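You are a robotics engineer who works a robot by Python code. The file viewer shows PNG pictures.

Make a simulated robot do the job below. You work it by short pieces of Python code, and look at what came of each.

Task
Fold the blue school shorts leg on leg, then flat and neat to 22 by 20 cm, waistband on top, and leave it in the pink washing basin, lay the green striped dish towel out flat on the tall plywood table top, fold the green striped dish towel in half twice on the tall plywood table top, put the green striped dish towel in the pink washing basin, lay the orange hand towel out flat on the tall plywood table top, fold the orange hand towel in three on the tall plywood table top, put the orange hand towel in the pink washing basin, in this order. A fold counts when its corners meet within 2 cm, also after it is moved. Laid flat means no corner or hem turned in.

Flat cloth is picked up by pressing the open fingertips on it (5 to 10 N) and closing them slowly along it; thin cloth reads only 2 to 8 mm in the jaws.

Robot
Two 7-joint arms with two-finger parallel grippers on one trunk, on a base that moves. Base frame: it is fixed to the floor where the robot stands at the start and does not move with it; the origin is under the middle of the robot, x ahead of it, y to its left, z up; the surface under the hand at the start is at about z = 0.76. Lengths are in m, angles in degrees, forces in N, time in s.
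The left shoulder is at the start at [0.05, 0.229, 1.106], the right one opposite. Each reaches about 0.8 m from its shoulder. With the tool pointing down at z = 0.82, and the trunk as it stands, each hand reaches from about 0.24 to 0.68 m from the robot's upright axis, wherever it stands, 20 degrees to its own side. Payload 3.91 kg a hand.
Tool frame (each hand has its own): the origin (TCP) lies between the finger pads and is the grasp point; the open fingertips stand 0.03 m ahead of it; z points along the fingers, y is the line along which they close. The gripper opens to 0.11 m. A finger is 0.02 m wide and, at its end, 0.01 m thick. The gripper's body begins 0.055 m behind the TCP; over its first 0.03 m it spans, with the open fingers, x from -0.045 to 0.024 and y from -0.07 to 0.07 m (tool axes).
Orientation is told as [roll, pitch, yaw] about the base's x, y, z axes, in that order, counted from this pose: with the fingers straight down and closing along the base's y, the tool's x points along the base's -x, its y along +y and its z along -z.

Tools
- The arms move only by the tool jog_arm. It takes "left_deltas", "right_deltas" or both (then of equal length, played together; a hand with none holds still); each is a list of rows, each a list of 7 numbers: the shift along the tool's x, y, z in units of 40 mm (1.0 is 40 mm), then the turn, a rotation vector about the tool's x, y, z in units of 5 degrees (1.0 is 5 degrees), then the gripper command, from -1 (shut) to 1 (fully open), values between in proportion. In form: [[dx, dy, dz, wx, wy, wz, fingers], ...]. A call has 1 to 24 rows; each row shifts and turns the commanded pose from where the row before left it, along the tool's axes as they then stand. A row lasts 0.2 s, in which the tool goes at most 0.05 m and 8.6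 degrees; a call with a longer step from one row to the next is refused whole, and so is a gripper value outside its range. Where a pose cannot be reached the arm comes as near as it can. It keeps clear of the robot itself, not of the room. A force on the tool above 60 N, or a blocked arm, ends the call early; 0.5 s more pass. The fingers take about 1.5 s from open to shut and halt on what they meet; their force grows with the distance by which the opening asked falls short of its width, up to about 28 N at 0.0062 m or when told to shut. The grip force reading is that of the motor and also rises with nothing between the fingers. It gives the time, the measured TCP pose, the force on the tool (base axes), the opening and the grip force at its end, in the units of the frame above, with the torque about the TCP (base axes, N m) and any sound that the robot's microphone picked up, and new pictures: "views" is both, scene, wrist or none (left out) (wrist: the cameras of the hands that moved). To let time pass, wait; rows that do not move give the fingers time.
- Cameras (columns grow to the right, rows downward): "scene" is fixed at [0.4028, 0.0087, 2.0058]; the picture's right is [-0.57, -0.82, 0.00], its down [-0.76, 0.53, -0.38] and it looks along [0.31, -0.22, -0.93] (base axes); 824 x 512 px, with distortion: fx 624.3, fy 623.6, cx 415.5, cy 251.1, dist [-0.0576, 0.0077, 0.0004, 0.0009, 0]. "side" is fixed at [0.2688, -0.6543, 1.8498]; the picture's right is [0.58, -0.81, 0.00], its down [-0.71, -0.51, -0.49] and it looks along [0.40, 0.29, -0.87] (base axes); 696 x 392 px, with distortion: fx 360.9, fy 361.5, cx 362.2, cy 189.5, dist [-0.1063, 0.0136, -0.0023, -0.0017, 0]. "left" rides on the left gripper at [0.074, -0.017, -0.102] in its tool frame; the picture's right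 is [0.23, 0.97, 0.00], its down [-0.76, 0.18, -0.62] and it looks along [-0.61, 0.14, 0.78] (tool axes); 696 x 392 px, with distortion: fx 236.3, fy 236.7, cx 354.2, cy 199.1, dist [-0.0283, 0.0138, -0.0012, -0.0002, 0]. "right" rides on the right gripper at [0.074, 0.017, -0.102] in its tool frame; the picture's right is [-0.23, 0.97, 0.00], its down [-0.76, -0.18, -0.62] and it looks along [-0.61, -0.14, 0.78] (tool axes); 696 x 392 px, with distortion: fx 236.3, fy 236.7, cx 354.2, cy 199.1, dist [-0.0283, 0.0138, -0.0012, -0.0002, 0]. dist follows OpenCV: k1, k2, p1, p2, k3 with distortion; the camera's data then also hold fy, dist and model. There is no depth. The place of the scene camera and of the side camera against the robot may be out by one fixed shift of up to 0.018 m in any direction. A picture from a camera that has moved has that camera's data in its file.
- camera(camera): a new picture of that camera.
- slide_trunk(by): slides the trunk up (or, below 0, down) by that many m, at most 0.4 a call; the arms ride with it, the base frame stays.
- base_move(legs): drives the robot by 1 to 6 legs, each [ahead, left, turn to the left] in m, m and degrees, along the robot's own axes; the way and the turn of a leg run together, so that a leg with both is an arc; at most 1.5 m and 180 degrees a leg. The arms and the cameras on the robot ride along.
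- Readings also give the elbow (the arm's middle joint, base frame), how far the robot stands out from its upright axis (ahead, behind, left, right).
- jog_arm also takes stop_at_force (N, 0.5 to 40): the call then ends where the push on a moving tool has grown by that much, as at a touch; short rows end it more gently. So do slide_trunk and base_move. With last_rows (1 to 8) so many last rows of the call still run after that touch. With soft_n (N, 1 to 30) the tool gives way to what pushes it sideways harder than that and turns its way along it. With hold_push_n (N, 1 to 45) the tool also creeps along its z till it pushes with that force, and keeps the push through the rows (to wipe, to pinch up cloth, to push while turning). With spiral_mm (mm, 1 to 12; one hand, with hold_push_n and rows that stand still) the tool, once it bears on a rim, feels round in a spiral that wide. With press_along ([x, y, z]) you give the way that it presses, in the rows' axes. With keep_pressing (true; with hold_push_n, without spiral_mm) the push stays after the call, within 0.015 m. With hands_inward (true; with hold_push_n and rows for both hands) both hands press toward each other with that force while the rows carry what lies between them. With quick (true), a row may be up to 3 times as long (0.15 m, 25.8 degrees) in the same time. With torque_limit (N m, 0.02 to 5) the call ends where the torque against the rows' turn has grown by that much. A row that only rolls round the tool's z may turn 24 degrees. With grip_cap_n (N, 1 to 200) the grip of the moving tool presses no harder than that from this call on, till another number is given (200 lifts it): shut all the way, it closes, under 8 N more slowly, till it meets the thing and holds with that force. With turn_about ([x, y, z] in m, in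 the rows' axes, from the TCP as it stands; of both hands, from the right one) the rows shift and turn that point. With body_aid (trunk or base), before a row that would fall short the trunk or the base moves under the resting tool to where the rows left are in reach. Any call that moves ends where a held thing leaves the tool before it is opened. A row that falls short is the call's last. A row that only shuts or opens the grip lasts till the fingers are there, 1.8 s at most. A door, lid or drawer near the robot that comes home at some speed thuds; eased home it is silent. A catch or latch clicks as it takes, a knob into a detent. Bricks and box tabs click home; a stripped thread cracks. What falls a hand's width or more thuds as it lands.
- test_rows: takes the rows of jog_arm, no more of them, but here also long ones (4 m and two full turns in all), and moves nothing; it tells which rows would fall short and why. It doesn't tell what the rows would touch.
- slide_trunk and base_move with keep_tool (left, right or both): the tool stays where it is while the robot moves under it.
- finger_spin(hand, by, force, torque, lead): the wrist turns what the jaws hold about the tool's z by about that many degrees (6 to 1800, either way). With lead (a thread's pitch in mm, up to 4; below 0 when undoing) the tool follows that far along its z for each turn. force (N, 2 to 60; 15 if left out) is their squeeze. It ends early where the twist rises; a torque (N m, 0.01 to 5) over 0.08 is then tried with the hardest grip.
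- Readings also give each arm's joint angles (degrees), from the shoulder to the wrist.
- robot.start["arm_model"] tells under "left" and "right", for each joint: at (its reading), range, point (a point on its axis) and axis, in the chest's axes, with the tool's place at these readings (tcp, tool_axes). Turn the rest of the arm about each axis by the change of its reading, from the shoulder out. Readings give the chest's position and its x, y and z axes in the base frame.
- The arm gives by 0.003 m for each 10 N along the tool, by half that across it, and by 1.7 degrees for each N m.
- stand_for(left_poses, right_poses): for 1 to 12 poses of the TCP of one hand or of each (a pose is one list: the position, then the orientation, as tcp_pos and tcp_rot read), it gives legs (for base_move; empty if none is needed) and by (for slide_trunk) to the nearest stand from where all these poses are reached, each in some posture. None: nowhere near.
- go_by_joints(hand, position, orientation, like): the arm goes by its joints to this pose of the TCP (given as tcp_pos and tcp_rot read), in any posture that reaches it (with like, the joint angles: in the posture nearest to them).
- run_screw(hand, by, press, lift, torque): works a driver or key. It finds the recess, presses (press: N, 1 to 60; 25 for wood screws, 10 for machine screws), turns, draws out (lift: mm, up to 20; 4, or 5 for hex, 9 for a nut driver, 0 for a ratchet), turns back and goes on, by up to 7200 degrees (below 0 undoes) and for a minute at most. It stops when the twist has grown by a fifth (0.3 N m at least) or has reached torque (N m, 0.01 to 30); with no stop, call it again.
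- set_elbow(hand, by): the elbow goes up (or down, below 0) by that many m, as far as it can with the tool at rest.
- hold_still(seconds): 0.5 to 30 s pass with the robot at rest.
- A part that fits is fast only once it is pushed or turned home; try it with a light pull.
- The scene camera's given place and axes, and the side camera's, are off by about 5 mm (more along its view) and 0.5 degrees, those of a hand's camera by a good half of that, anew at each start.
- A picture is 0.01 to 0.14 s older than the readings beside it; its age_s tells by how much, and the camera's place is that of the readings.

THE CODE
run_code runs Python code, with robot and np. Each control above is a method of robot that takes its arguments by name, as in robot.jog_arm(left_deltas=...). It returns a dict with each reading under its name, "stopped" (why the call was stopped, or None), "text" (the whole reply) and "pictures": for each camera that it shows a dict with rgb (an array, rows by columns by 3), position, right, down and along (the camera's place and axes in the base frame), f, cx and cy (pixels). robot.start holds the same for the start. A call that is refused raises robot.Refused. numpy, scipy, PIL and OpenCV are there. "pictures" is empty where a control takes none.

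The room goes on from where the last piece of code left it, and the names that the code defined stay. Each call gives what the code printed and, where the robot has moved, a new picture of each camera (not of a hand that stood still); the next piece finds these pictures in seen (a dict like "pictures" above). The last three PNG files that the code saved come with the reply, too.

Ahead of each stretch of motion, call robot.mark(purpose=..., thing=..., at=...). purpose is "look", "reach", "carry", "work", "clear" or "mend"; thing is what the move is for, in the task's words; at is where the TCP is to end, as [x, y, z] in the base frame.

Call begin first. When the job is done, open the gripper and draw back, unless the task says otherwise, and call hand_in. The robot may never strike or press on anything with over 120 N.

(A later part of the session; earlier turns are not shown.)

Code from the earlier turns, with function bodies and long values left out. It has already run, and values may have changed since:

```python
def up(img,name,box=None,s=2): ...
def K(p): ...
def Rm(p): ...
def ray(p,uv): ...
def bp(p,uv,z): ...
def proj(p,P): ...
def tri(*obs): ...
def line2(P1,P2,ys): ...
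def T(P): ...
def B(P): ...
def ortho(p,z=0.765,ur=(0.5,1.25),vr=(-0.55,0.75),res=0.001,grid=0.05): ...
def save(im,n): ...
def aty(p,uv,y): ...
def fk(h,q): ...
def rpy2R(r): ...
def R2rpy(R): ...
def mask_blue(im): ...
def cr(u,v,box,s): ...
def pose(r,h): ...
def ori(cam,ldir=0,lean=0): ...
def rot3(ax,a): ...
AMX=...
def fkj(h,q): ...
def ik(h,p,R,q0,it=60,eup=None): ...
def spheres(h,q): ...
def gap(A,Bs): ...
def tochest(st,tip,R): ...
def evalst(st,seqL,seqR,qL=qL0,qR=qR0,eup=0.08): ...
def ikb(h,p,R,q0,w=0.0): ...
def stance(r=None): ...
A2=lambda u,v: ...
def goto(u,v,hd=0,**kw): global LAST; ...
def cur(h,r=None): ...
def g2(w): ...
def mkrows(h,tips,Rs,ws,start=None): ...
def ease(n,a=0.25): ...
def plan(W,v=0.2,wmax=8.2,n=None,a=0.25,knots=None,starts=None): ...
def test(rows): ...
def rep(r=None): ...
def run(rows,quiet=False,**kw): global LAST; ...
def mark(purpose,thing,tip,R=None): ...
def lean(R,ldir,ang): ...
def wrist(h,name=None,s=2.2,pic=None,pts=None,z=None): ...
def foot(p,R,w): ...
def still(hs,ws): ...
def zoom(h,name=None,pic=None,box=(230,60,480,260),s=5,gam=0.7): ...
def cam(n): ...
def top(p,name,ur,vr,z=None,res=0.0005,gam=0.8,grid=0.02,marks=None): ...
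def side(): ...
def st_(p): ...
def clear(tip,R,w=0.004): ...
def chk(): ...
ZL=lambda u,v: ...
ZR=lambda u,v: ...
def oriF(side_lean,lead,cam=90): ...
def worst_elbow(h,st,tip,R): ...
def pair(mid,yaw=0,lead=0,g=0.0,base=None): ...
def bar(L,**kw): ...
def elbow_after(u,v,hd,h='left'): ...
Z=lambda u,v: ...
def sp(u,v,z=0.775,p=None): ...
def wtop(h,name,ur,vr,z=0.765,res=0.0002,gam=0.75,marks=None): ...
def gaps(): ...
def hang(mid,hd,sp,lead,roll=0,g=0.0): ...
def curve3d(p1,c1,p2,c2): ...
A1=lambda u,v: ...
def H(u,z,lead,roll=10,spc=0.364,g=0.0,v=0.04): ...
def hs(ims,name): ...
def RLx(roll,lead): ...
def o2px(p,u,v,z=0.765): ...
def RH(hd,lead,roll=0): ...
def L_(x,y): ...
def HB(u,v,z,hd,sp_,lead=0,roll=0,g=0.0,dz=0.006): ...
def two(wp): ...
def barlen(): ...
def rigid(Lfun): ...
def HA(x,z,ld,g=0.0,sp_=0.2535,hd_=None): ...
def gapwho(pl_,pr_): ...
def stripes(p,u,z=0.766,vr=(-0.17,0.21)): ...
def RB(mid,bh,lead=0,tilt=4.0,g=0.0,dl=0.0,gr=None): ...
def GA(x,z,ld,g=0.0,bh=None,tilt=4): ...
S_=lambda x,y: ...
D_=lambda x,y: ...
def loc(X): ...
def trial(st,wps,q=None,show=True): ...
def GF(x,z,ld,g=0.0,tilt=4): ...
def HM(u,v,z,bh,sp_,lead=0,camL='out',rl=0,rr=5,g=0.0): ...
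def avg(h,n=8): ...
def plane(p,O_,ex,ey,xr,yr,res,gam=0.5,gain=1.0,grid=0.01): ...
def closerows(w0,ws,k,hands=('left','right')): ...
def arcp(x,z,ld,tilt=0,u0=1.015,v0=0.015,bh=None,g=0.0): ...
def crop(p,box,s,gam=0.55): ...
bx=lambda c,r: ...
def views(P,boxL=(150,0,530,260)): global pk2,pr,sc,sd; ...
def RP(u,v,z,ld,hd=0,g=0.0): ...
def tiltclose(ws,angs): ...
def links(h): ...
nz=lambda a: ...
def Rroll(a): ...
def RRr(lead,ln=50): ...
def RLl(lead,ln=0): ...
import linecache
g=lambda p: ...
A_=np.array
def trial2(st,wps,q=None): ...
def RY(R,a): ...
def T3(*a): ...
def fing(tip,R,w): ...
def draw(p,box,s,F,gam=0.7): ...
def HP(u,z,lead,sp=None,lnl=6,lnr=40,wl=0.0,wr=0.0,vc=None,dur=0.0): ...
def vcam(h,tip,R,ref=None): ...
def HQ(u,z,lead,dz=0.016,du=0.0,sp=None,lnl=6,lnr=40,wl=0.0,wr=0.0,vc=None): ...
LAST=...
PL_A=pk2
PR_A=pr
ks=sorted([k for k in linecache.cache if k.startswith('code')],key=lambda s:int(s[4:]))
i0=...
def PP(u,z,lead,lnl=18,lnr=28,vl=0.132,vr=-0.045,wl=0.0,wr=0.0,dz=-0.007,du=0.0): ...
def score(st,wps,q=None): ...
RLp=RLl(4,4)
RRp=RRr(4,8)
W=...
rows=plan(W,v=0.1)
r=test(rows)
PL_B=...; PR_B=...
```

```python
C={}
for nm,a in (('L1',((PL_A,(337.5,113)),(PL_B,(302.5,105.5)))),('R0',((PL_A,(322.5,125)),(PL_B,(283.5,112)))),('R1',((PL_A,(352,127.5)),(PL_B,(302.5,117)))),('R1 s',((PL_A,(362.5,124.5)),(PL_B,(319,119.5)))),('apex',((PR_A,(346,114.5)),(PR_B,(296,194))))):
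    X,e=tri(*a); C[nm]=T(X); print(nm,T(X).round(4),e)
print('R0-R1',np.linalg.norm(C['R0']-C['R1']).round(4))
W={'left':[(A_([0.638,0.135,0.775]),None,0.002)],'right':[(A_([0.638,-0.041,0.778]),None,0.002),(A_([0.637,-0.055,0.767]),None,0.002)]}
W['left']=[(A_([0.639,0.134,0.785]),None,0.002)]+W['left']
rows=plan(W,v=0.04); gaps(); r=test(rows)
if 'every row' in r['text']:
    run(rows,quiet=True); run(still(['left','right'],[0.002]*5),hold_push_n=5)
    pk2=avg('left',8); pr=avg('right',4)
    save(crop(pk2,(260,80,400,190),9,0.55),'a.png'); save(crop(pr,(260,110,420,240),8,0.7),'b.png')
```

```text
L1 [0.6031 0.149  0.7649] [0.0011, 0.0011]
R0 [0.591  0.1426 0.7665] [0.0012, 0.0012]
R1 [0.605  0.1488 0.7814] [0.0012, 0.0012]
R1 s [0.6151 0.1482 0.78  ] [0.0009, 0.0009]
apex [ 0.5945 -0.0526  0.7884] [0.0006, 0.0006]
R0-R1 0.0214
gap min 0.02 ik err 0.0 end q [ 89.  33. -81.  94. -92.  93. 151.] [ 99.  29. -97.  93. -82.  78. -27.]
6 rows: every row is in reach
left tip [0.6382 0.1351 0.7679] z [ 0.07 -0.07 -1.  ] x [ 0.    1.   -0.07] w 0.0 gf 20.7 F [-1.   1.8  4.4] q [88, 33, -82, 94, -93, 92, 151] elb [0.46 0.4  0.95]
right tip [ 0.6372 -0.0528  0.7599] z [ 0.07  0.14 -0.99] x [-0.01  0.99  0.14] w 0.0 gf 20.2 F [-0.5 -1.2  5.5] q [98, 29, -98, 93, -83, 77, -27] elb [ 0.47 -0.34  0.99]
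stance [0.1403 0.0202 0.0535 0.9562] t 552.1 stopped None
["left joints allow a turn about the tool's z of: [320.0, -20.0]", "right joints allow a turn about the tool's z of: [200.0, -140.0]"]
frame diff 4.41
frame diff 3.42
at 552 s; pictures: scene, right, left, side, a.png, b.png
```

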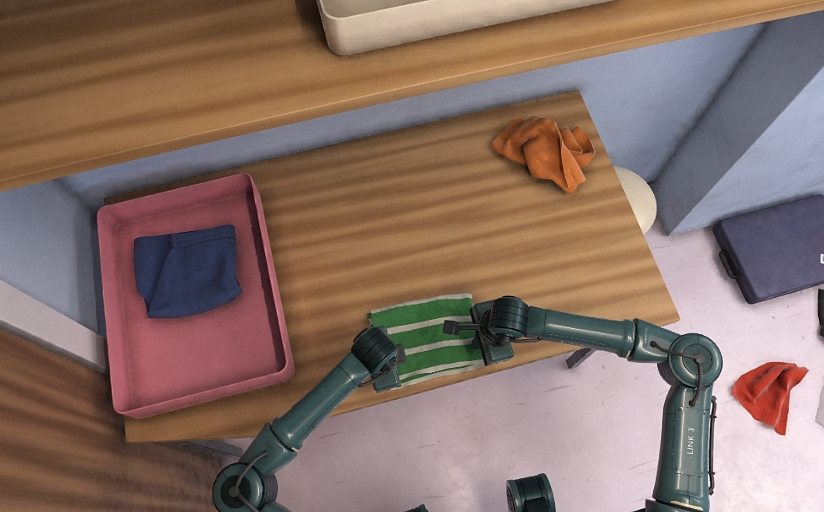

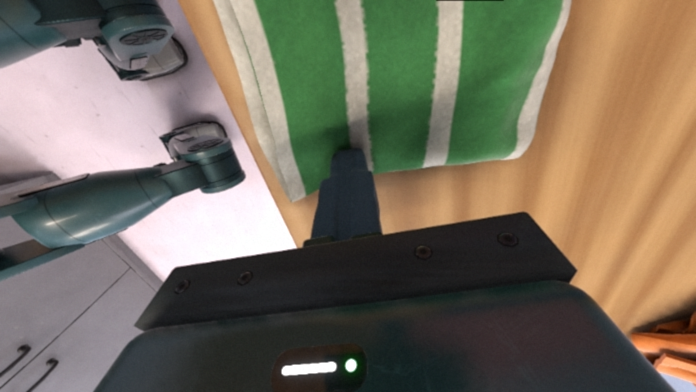

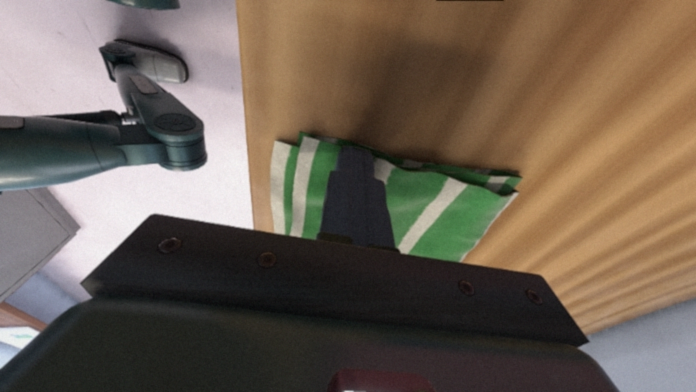

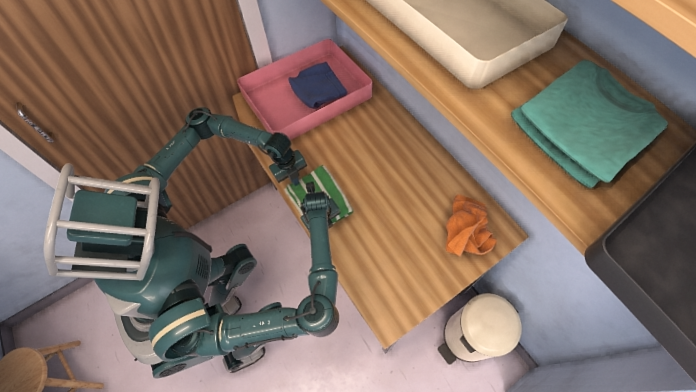

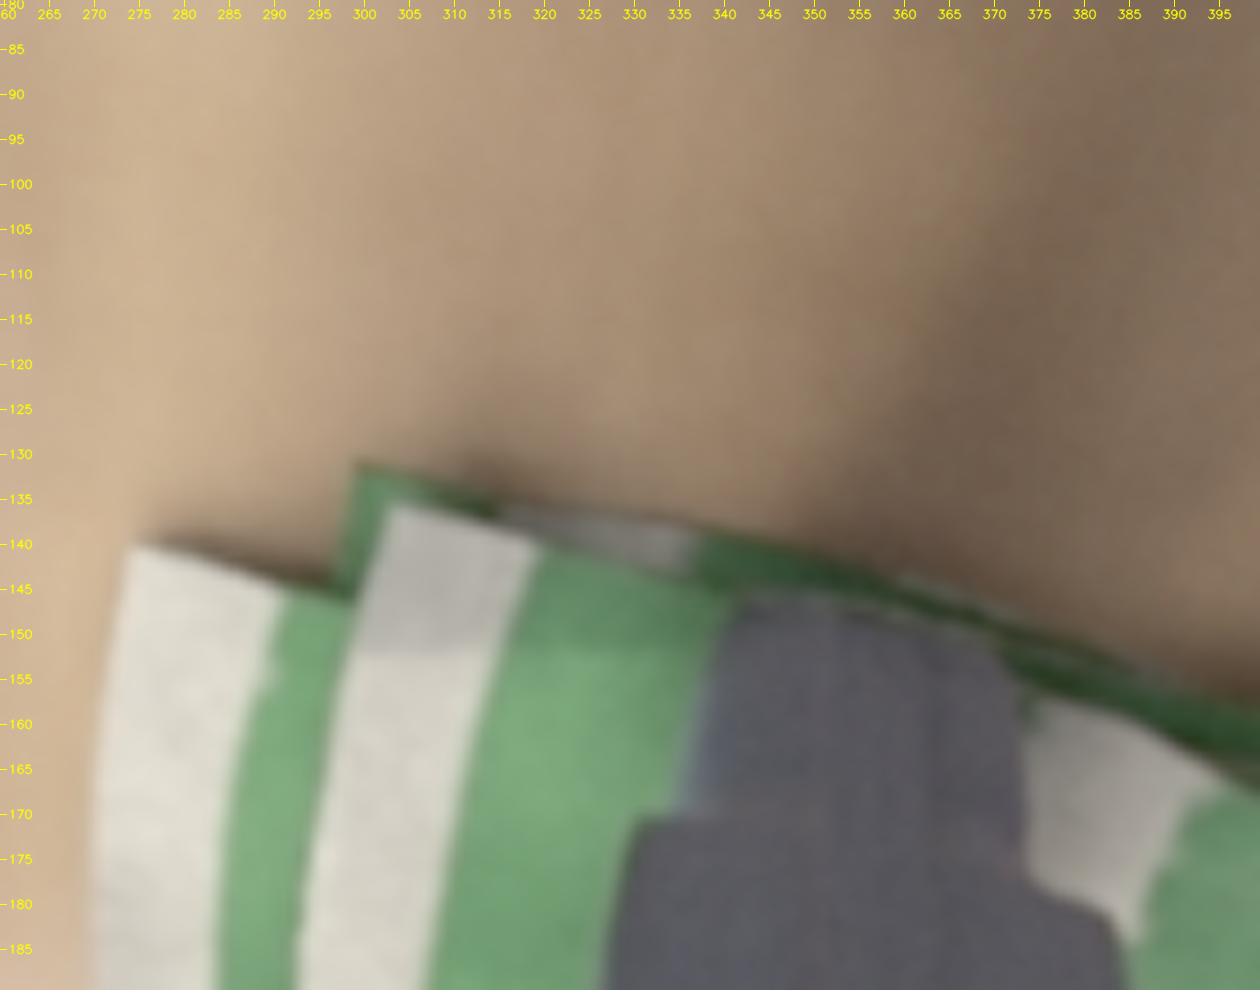

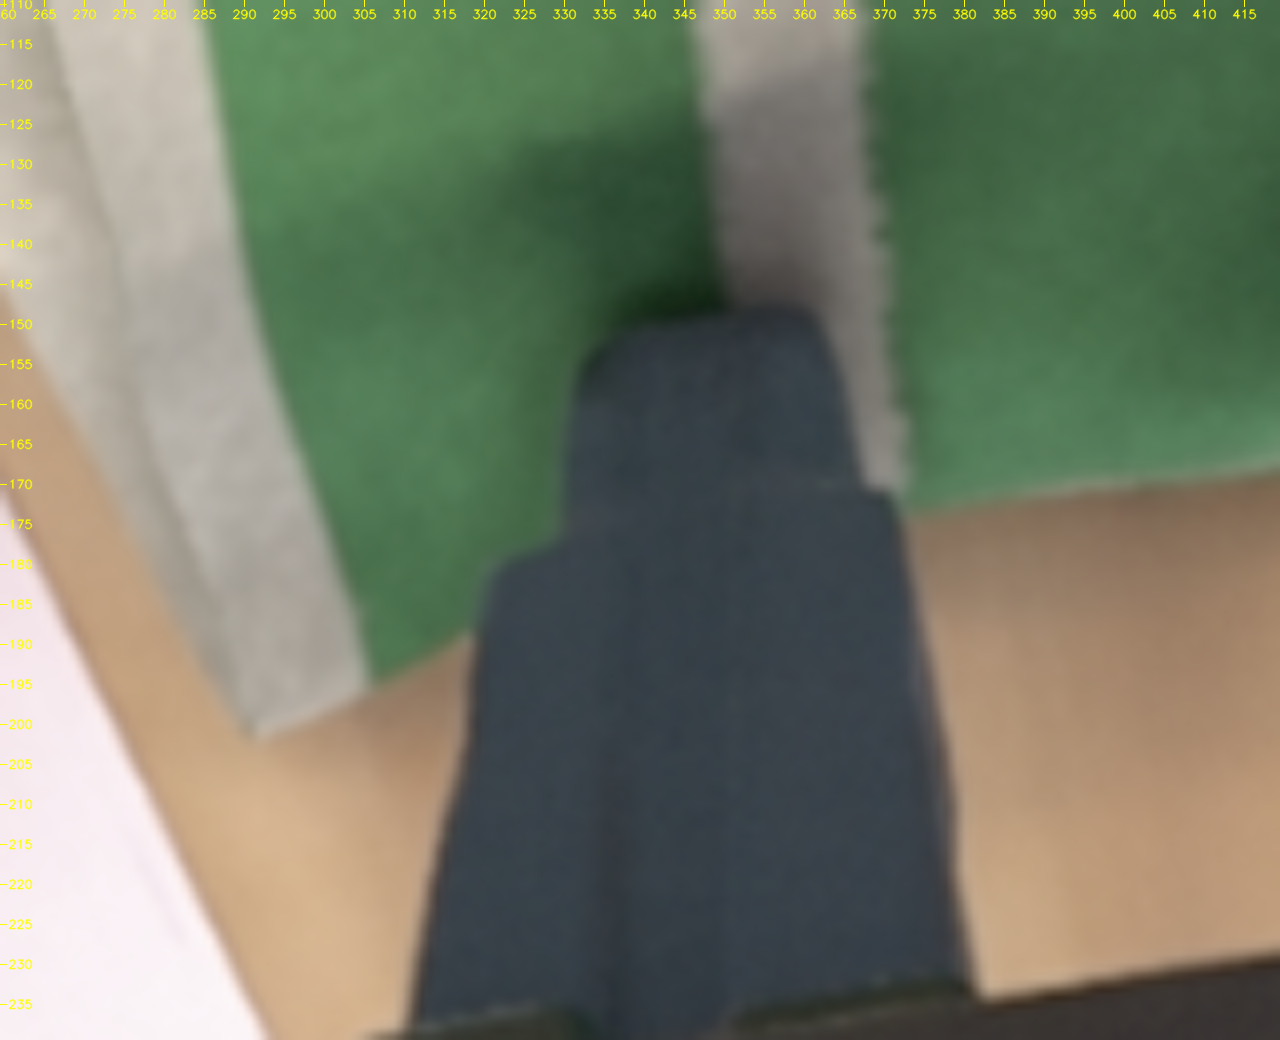

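```python
tl,Rl=cur('left'); tr_,Rr=cur('right')
rows=plan({'left':[(tl+[-0.056,0,0],None,0.002)],'right':[(tr_+[-0.052,0,0],None,0.002)]},v=0.04,n=8,a=0.3)
mark('work','green striped dish towel',tl+[-0.056,0,0],Rl); run(rows,hold_push_n=4.5)
tl,Rl=cur('left'); tr_,Rr=cur('right')
rows=plan({'left':[(tl+[0,0,0.014],None,0.002),(A_([0.578,0.134,0.805]),RLl(14,10),0.02)],'right':[(tr_+[0,0,0.014],None,0.002),(A_([0.580,-0.052,0.805]),RRr(14,18),0.02)]},v=0.08); gaps(); r=test(rows)
if 'every row' in r['text']:
    run(rows); PL_A=pk2=avg('left',8); PR_A=pr=avg('right',4)
    save(crop(pk2,(260,70,400,180),9,0.55),'a.png'); save(crop(pr,(260,110,420,240),8,0.7),'b.png')
```

```text
left tip [0.5834 0.135  0.7678] z [ 0.08 -0.07 -0.99] x [-0.    1.   -0.07] w 0.0 gf 20.2 F [0.8 1.5 4.8] q [87, 38, -81, 108, -92, 92, 160] elb [0.45 0.42 0.95]
right tip [ 0.5861 -0.0528  0.7601] z [ 0.07  0.14 -0.99] x [-0.01  0.99  0.14] w 0.0 gf 20.6 F [1.6 0.8 5.6] q [99, 33, -98, 106, -85, 77, -18] elb [ 0.46 -0.36  1.  ]
stance [0.1405 0.0202 0.0589 0.956 ] t 554.1 stopped None
["left joints allow a turn about the tool's z of: [330.0, -10.0]", "right joints allow a turn about the tool's z of: [190.0, -150.0]"]
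gap min 0.039 ik err 0.0 end q [ 89.  44. -77. 118. -96.  88. 162.] [101.  42. -93. 117. -89.  69. -17.]
3 rows: every row is in reach
left tip [0.5772 0.1334 0.8022] z [ 0.23 -0.17 -0.96] x [ 0.04  0.99 -0.17] w 0.0201 gf 0.1 F [-0.6  1.6  0. ] q [88, 44, -77, 118, -96, 88, 162] elb [0.43 0.45 0.95]
right tip [ 0.579  -0.0523  0.8028] z [ 0.22  0.31 -0.92] x [-0.07  0.95  0.3 ] w 0.0201 gf 0.0 F [ 0.6 -0.2  1. ] q [101, 43, -93, 117, -89, 69, -16] elb [ 0.43 -0.4   1.  ]
stance [0.1409 0.0202 0.0589 0.956 ] t 555.5 stopped None
["left joints allow a turn about the tool's z of: [330.0, -10.0]", "right joints allow a turn about the tool's z of: [190.0, -150.0]"]
frame diff 2.15
frame diff 7.72
at 556 s; pictures: scene, right, left, side, a.png, b.png
```

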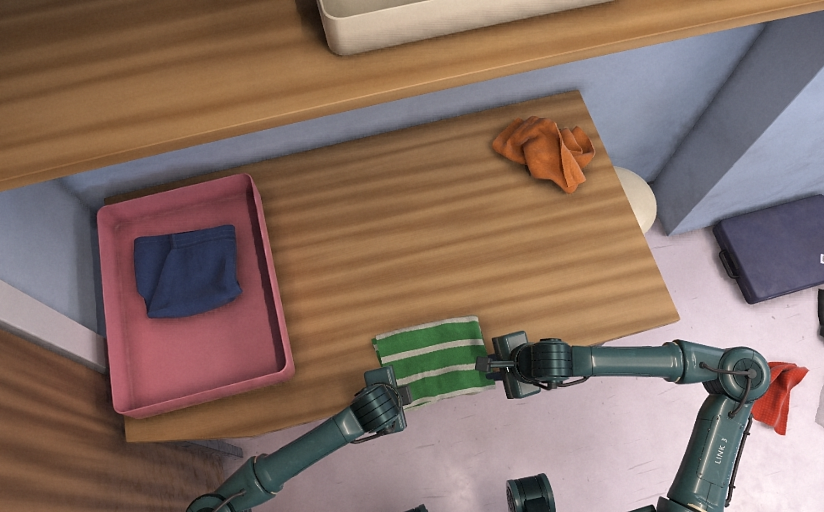

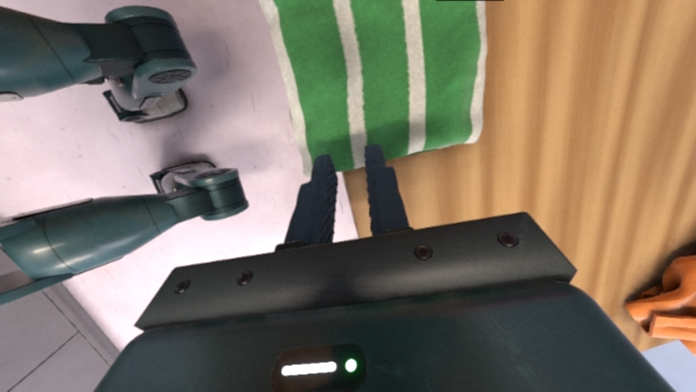

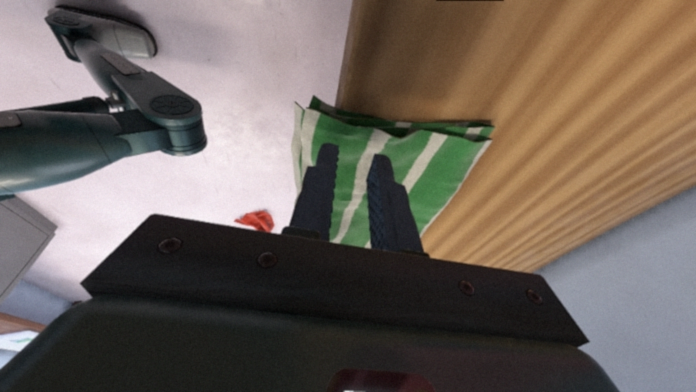

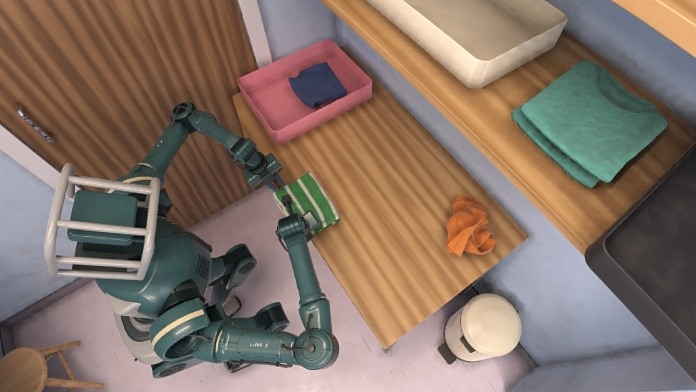

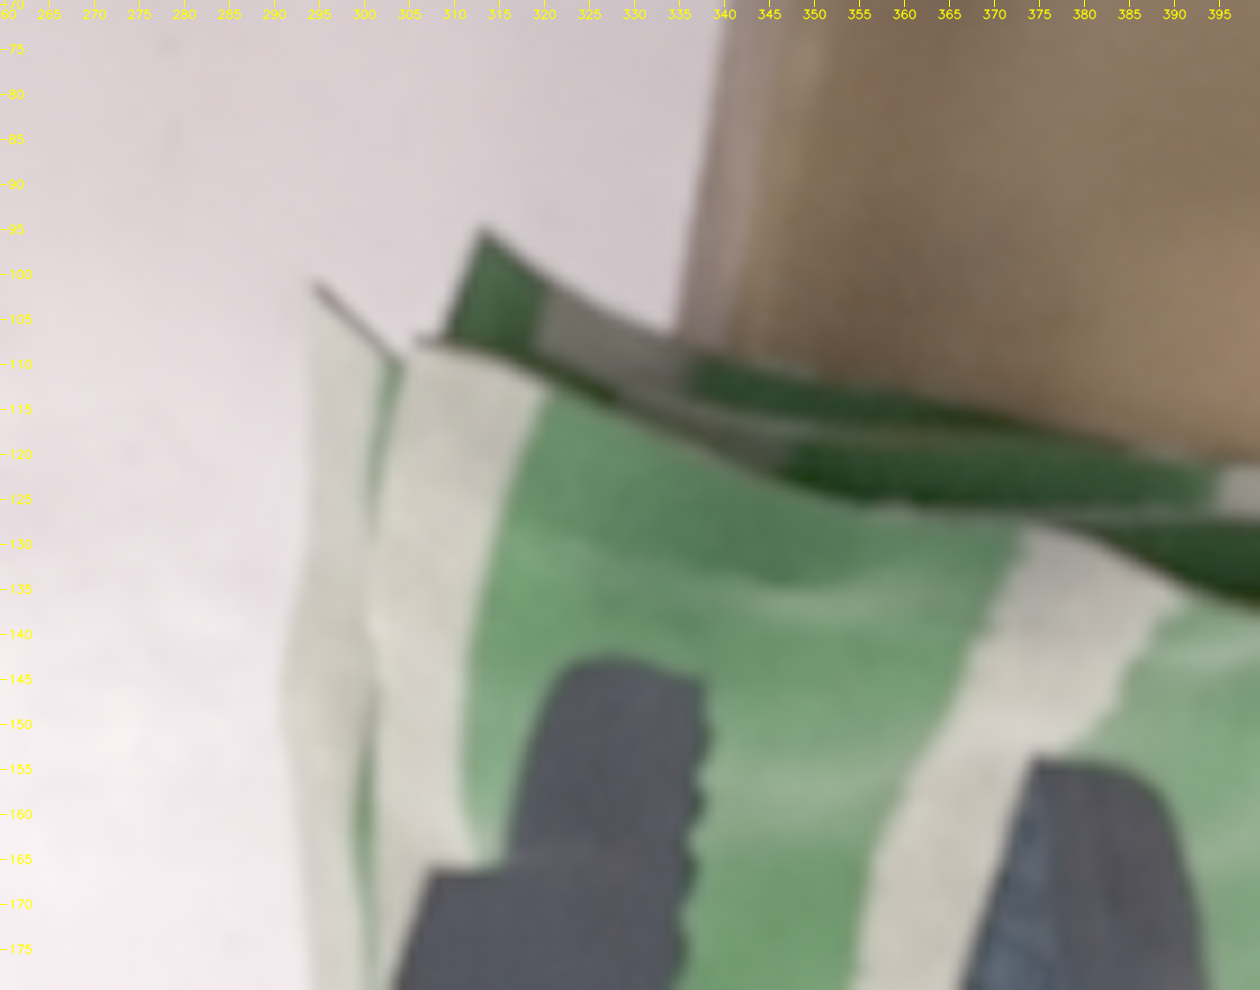

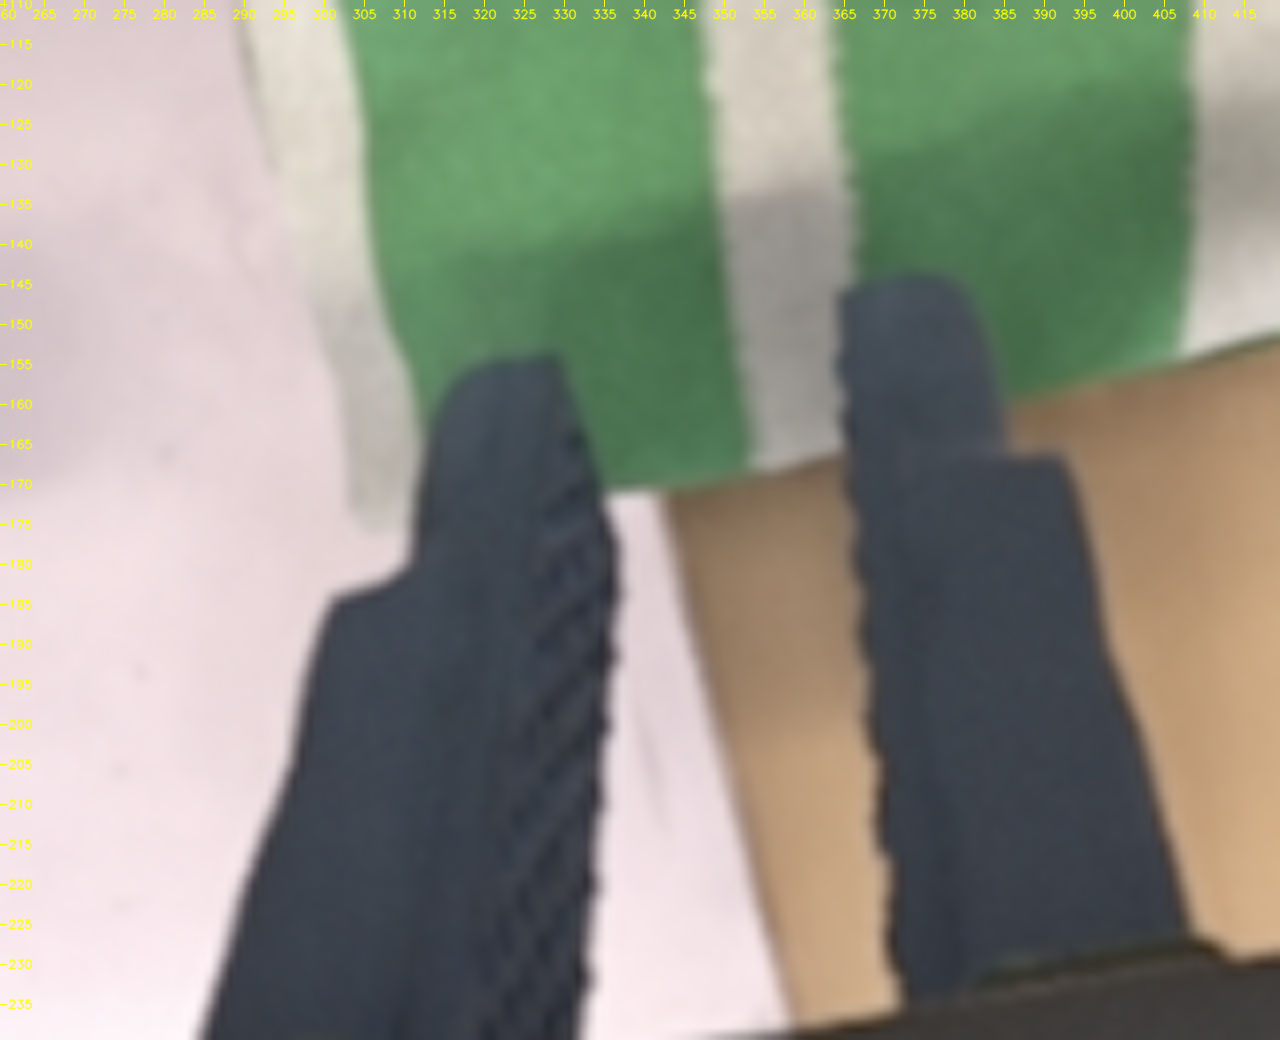

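```python
mark('reach','green striped dish towel',[0.567,0.135,0.767],RLl(58,20))
goto(0.065,0.02,0); LAST=robot.slide_trunk(by=-0.08); rep()
RGl=RLl(58,20); RGr=RRr(58,26)
rows=plan({'left':[(A_([0.515,0.140,0.742]),RLl(38,16),0.05),(A_([0.538,0.139,0.757]),RGl,0.078)],'right':[(A_([0.515,-0.052,0.736]),RRr(38,23),0.05),(A_([0.540,-0.050,0.750]),RGr,0.078)]},v=0.1); gaps(); r=test(rows)
if 'every row' in r['text']:
    run(rows); PL_B=pk2=avg('left',8); PR_B=pr=avg('right',4)
    save(crop(pk2,(280,70,460,200),7,0.55),'a.png'); save(crop(pr,(260,70,460,220),6,0.7),'b.png')
```

```text
base [-0.076 -0.   ] -0.1 -> [ 0.064   0.0202 -0.0498  0.9561] None
left tip [0.5006 0.1329 0.7226] z [ 0.23 -0.17 -0.96] x [ 0.04  0.99 -0.17] w 0.0201 gf 0.0 F [-0.7  1.4 -0.3] q [88, 44, -77, 118, -96, 88, 162] elb [0.35 0.45 0.87]
right tip [ 0.5018 -0.0537  0.7235] z [ 0.22  0.31 -0.92] x [-0.07  0.95  0.3 ] w 0.0201 gf 0.0 F [ 0.4 -0.6  0.9] q [100, 43, -92, 117, -89, 70, -16] elb [ 0.35 -0.4   0.92]
stance [ 0.0638  0.0202 -0.0498  0.8764] t 558.3 stopped None
gap min 0.085 ik err 0.0 end q [  76.   59.  -78.  139. -147.   64.  168.] [  89.   52.  -93.  136. -151.   57.   -1.]
7 rows: every row is in reach
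left tip [0.5378 0.1385 0.7572] z [ 0.8  -0.34 -0.49] x [ 0.29  0.94 -0.19] w 0.0779 gf 0.0 F [-1.7  2.8  0.4] q [74, 58, -75, 139, -148, 65, 168] elb [0.29 0.5  0.83]
right tip [ 0.5401 -0.0497  0.7489] z [ 0.76  0.44 -0.47] x [-0.37  0.9   0.23] w 0.0782 gf 0.0 F [-0.2 -1.2  4.7] q [91, 52, -96, 136, -152, 56, 0] elb [ 0.32 -0.44  0.88]
stance [ 0.0635  0.0201 -0.0498  0.8758] t 560.2 stopped None
["left joints allow a turn about the tool's z of: [360.0, -60.0]", "right joints allow a turn about the tool's z of: [240.0, -210.0]"]
frame diff 3.82
frame diff 13.13
at 560 s; pictures: scene, right, left, side, a.png, b.png
```

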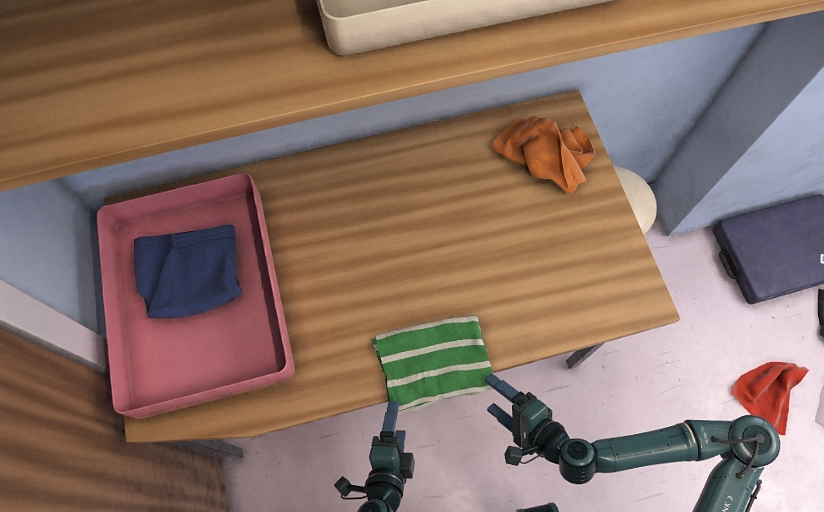

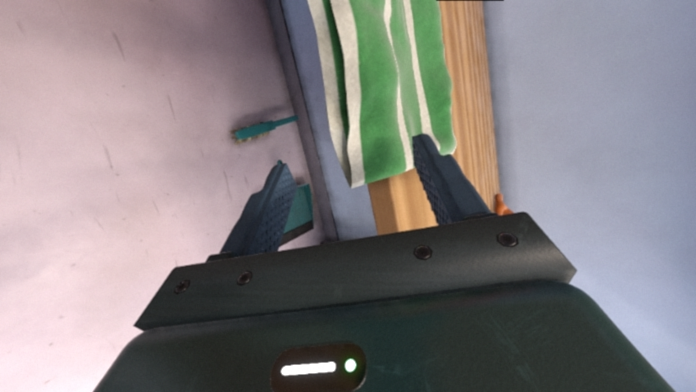

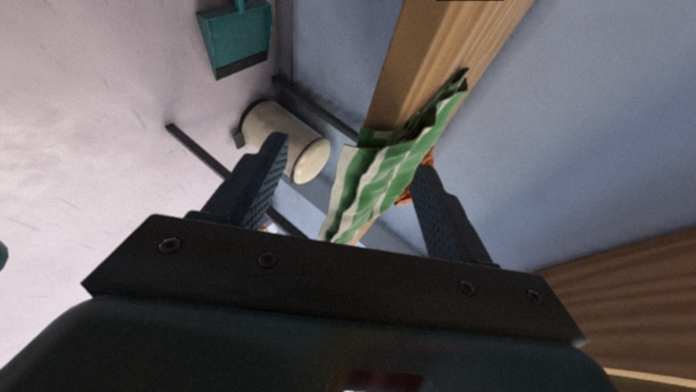

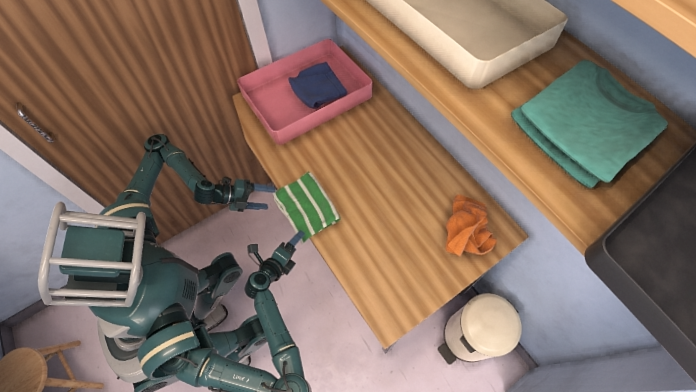

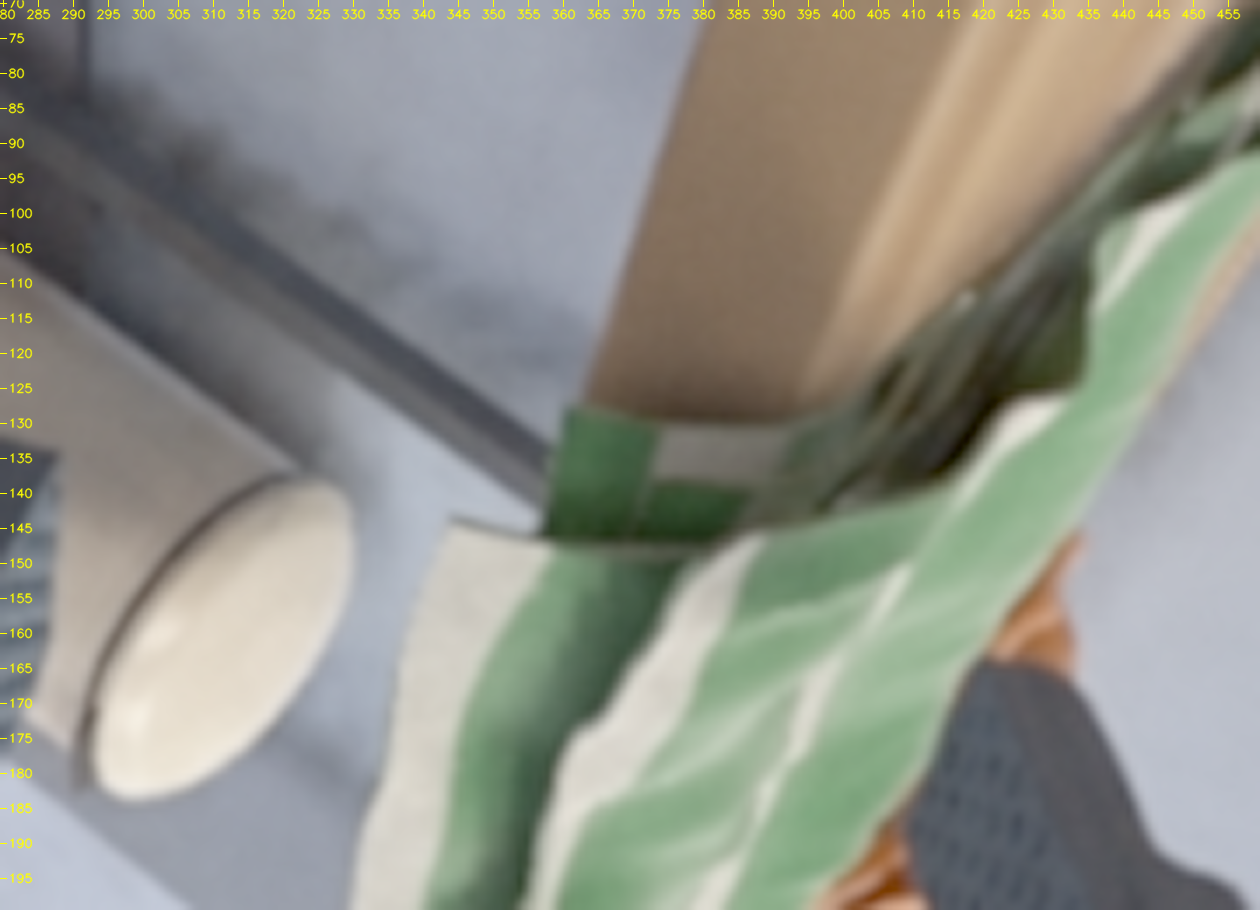

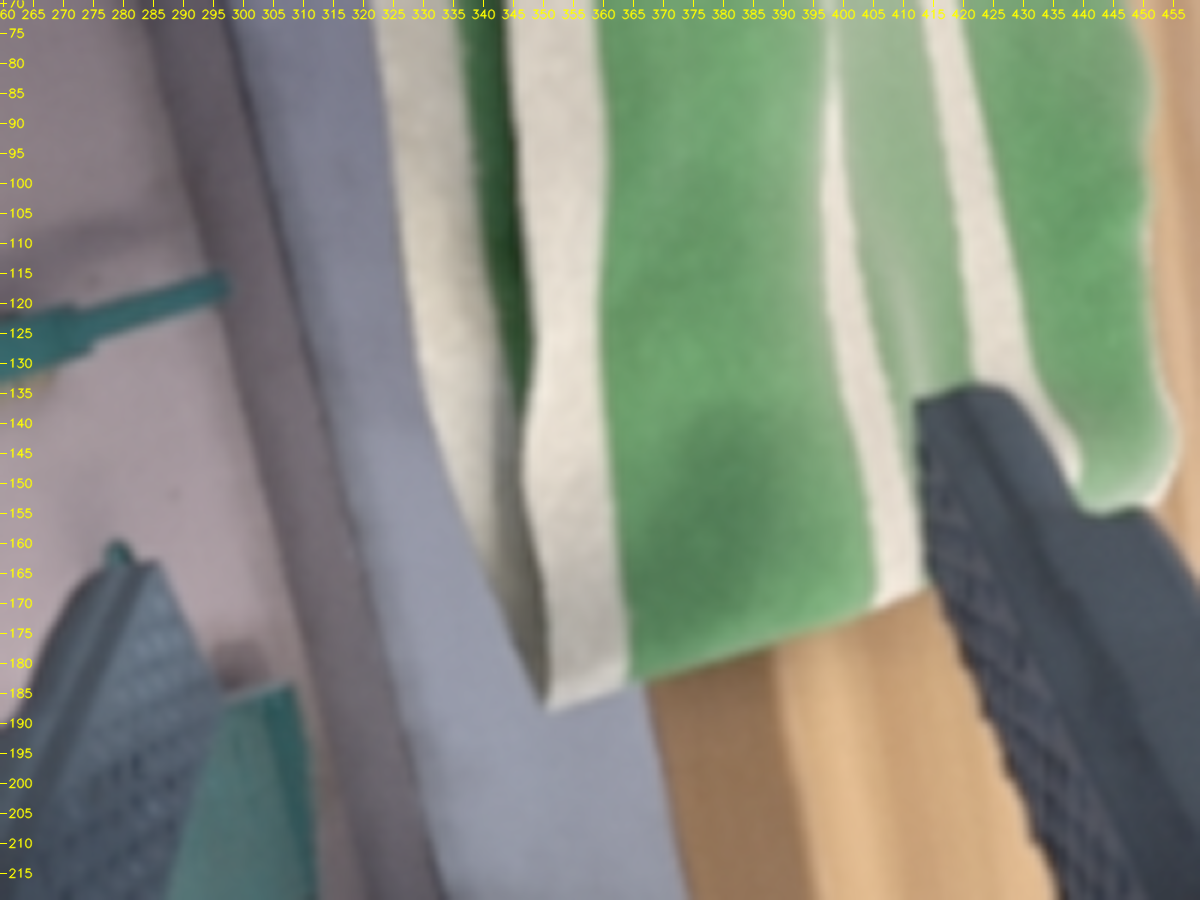

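```python
for nm,a in (('L1',((PL_A,(313.5,95)),(PL_B,(360.5,127.5)))),('R0',((PL_A,(294.5,101)),(PL_B,(344,143.5)))),('R1',((PL_A,(305.5,107)),(PL_B,(377.5,150)))),('R1 s1',((PL_A,(373.5,128)),(PL_B,(421,131)))),('apex',((PR_A,(304,176)),(PR_B,(351,188)))),('r s1',((PR_A,(353.5,168)),(PR_B,(405.5,170.5))))):
    X,e=tri(*a); C[nm]=T(X); print(nm,T(X).round(4),e)
def prof(p,v=0.146,gam=0.55): return plane(p,[0,v,0],[1,0,0],[0,0,1],(0.51,0.64),(0.725,0.81),0.00014,gam=gam)
save(prof(pk2),'a.png')
```

```text
L1 [0.5561 0.1474 0.747 ] [0.0009, 0.0009]
R0 [0.5432 0.1401 0.7449] [0.0009, 0.0009]
R1 [0.549  0.1475 0.7656] [0.0005, 0.0005]
R1 s1 [0.595  0.1433 0.7771] [0.0002, 0.0002]
apex [ 0.541  -0.0657  0.7426] [0.0007, 0.0007]
r s1 [ 0.5832 -0.0648  0.7629] [0.0001, 0.0001]
at 560 s; pictures: a.png
```

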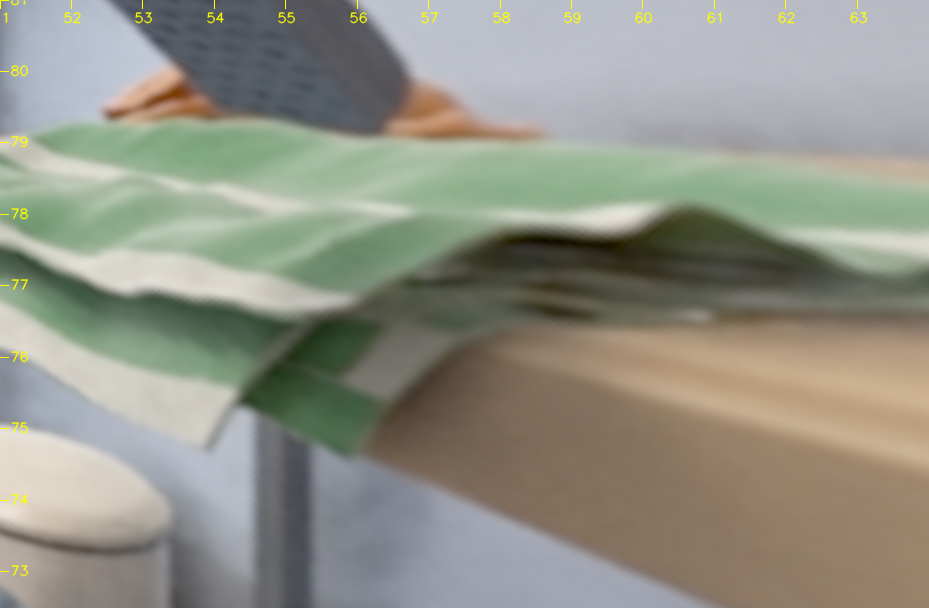

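```python
def atv(p,px,v):
    o,d=ray(p,px); o=T(o); d=T(d); return o+d*(v-o[1])/d[1]
print(T(PR_B['position']).round(3),T(PL_B['position']).round(3))
sc=avg('scene',3); sdd=[side() for _ in range(3)]; sd=dict(sdd[0]); sd['rgb']=np.mean([s['rgb'] for s in sdd],0)
# hem of the top half: match the silhouette in the two right-camera views
for pb in ((345,176),(340,165),(334,148),(330,132),(326,105)):
    best=None
    for pa in [(np.interp(y,[110,130,150,175],[289,294,300.5,303]),y) for y in np.arange(110,176,1.)]:
        X,e=tri((PR_A,pa),(PR_B,pb))
        if best is None or e[0]<best[0]: best=(e[0],pa,T(X).round(4))
    print(pb,best)
top(sc,'a.png',(0.50,0.74),(-0.12,0.22),res=0.0003)
```

```text
[ 0.422 -0.042  0.844] [0.444 0.253 0.795]
frame diff 1.62
(345, 176) (0.0002, (np.float64(302.2), np.float64(167.0)), array([ 0.5415, -0.0577,  0.7393]))
(340, 165) (0.0001, (np.float64(301.3), np.float64(158.0)), array([ 0.5427, -0.0502,  0.736 ]))
(334, 148) (0.0002, (np.float64(298.55), np.float64(144.0)), array([ 0.5436, -0.0382,  0.733 ]))
(330, 132) (0.0001, (np.float64(294.65), np.float64(132.0)), array([ 0.5433, -0.0275,  0.7329]))
(326, 105) (0.0001, (np.float64(289.25), np.float64(111.0)), array([ 0.5441, -0.0101,  0.7339]))
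at 560 s; pictures: a.png
```

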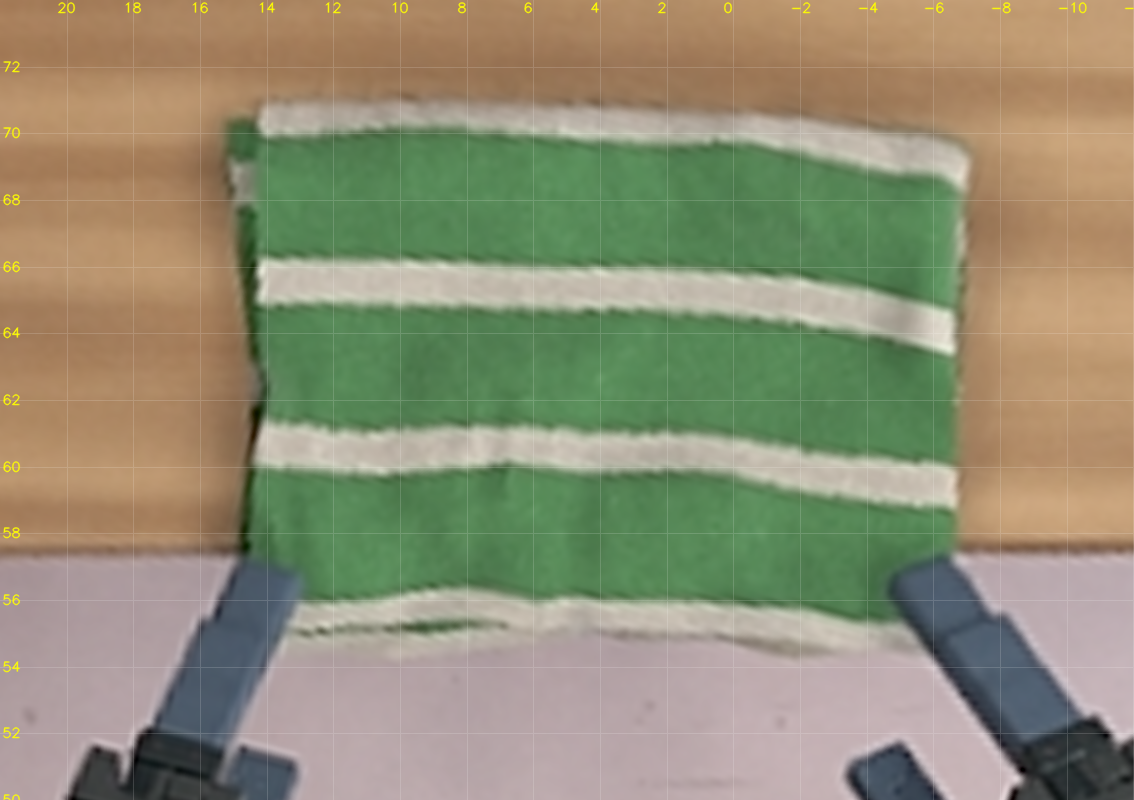

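```python
Y58=A_([np.cos(np.radians(58)),0,np.sin(np.radians(58))])
def FW(u,v,z,w,R): return (A_([u,v,z])+Y58*w/2,R,w)
WL=[FW(0.549,0.132,0.728,0.072,RGl),FW(0.5515,0.132,0.741,0.062,RGl),FW(0.547,0.132,0.753,0.048,RGl),FW(0.544,0.132,0.768,0.028,RGl)]
WR=[FW(0.548,-0.050,0.719,0.072,RGr),FW(0.551,-0.050,0.732,0.062,RGr),FW(0.547,-0.050,0.744,0.048,RGr),FW(0.5445,-0.050,0.760,0.028,RGr)]
rows=plan({'left':WL,'right':WR},v=0.035,a=0.15); gaps(); r=test(rows)
if 'every row' in r['text']:
    mark('mend','green striped dish towel',WL[-1][0],RGl); run(rows); pk2=avg('left',6); pr=avg('right',3)
    save(crop(pk2,(290,80,450,200),7,0.55),'a.png'); save(crop(pr,(280,90,450,220),7,0.7),'b.png')
```

```text
gap min 0.124 ik err 0.0 end q [  78.   56.  -74.  136. -142.   66.  165.] [  95.   52.  -95.  133. -146.   55.   -2.]
13 rows: every row is in reach
left tip [0.5516 0.1324 0.7791] z [ 0.8  -0.34 -0.5 ] x [ 0.29  0.94 -0.18] w 0.0286 gf 0.0 F [-1.9  3.1  0.5] q [72, 54, -67, 136, -142, 69, 162] elb [0.3  0.49 0.82]
right tip [ 0.5522 -0.0502  0.7722] z [ 0.76  0.44 -0.48] x [-0.37  0.9   0.23] w 0.0286 gf 0.1 F [-0.1 -1.6  4.4] q [94, 52, -94, 134, -146, 56, -2] elb [ 0.32 -0.44  0.89]
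stance [ 0.0637  0.0202 -0.0498  0.8768] t 563.2 stopped None
["left joints allow a turn about the tool's z of: [360.0, -60.0]", "right joints allow a turn about the tool's z of: [240.0, -210.0]"]
frame diff 7.82
frame diff 10.09
at 563 s; pictures: scene, right, left, side, a.png, b.png
```

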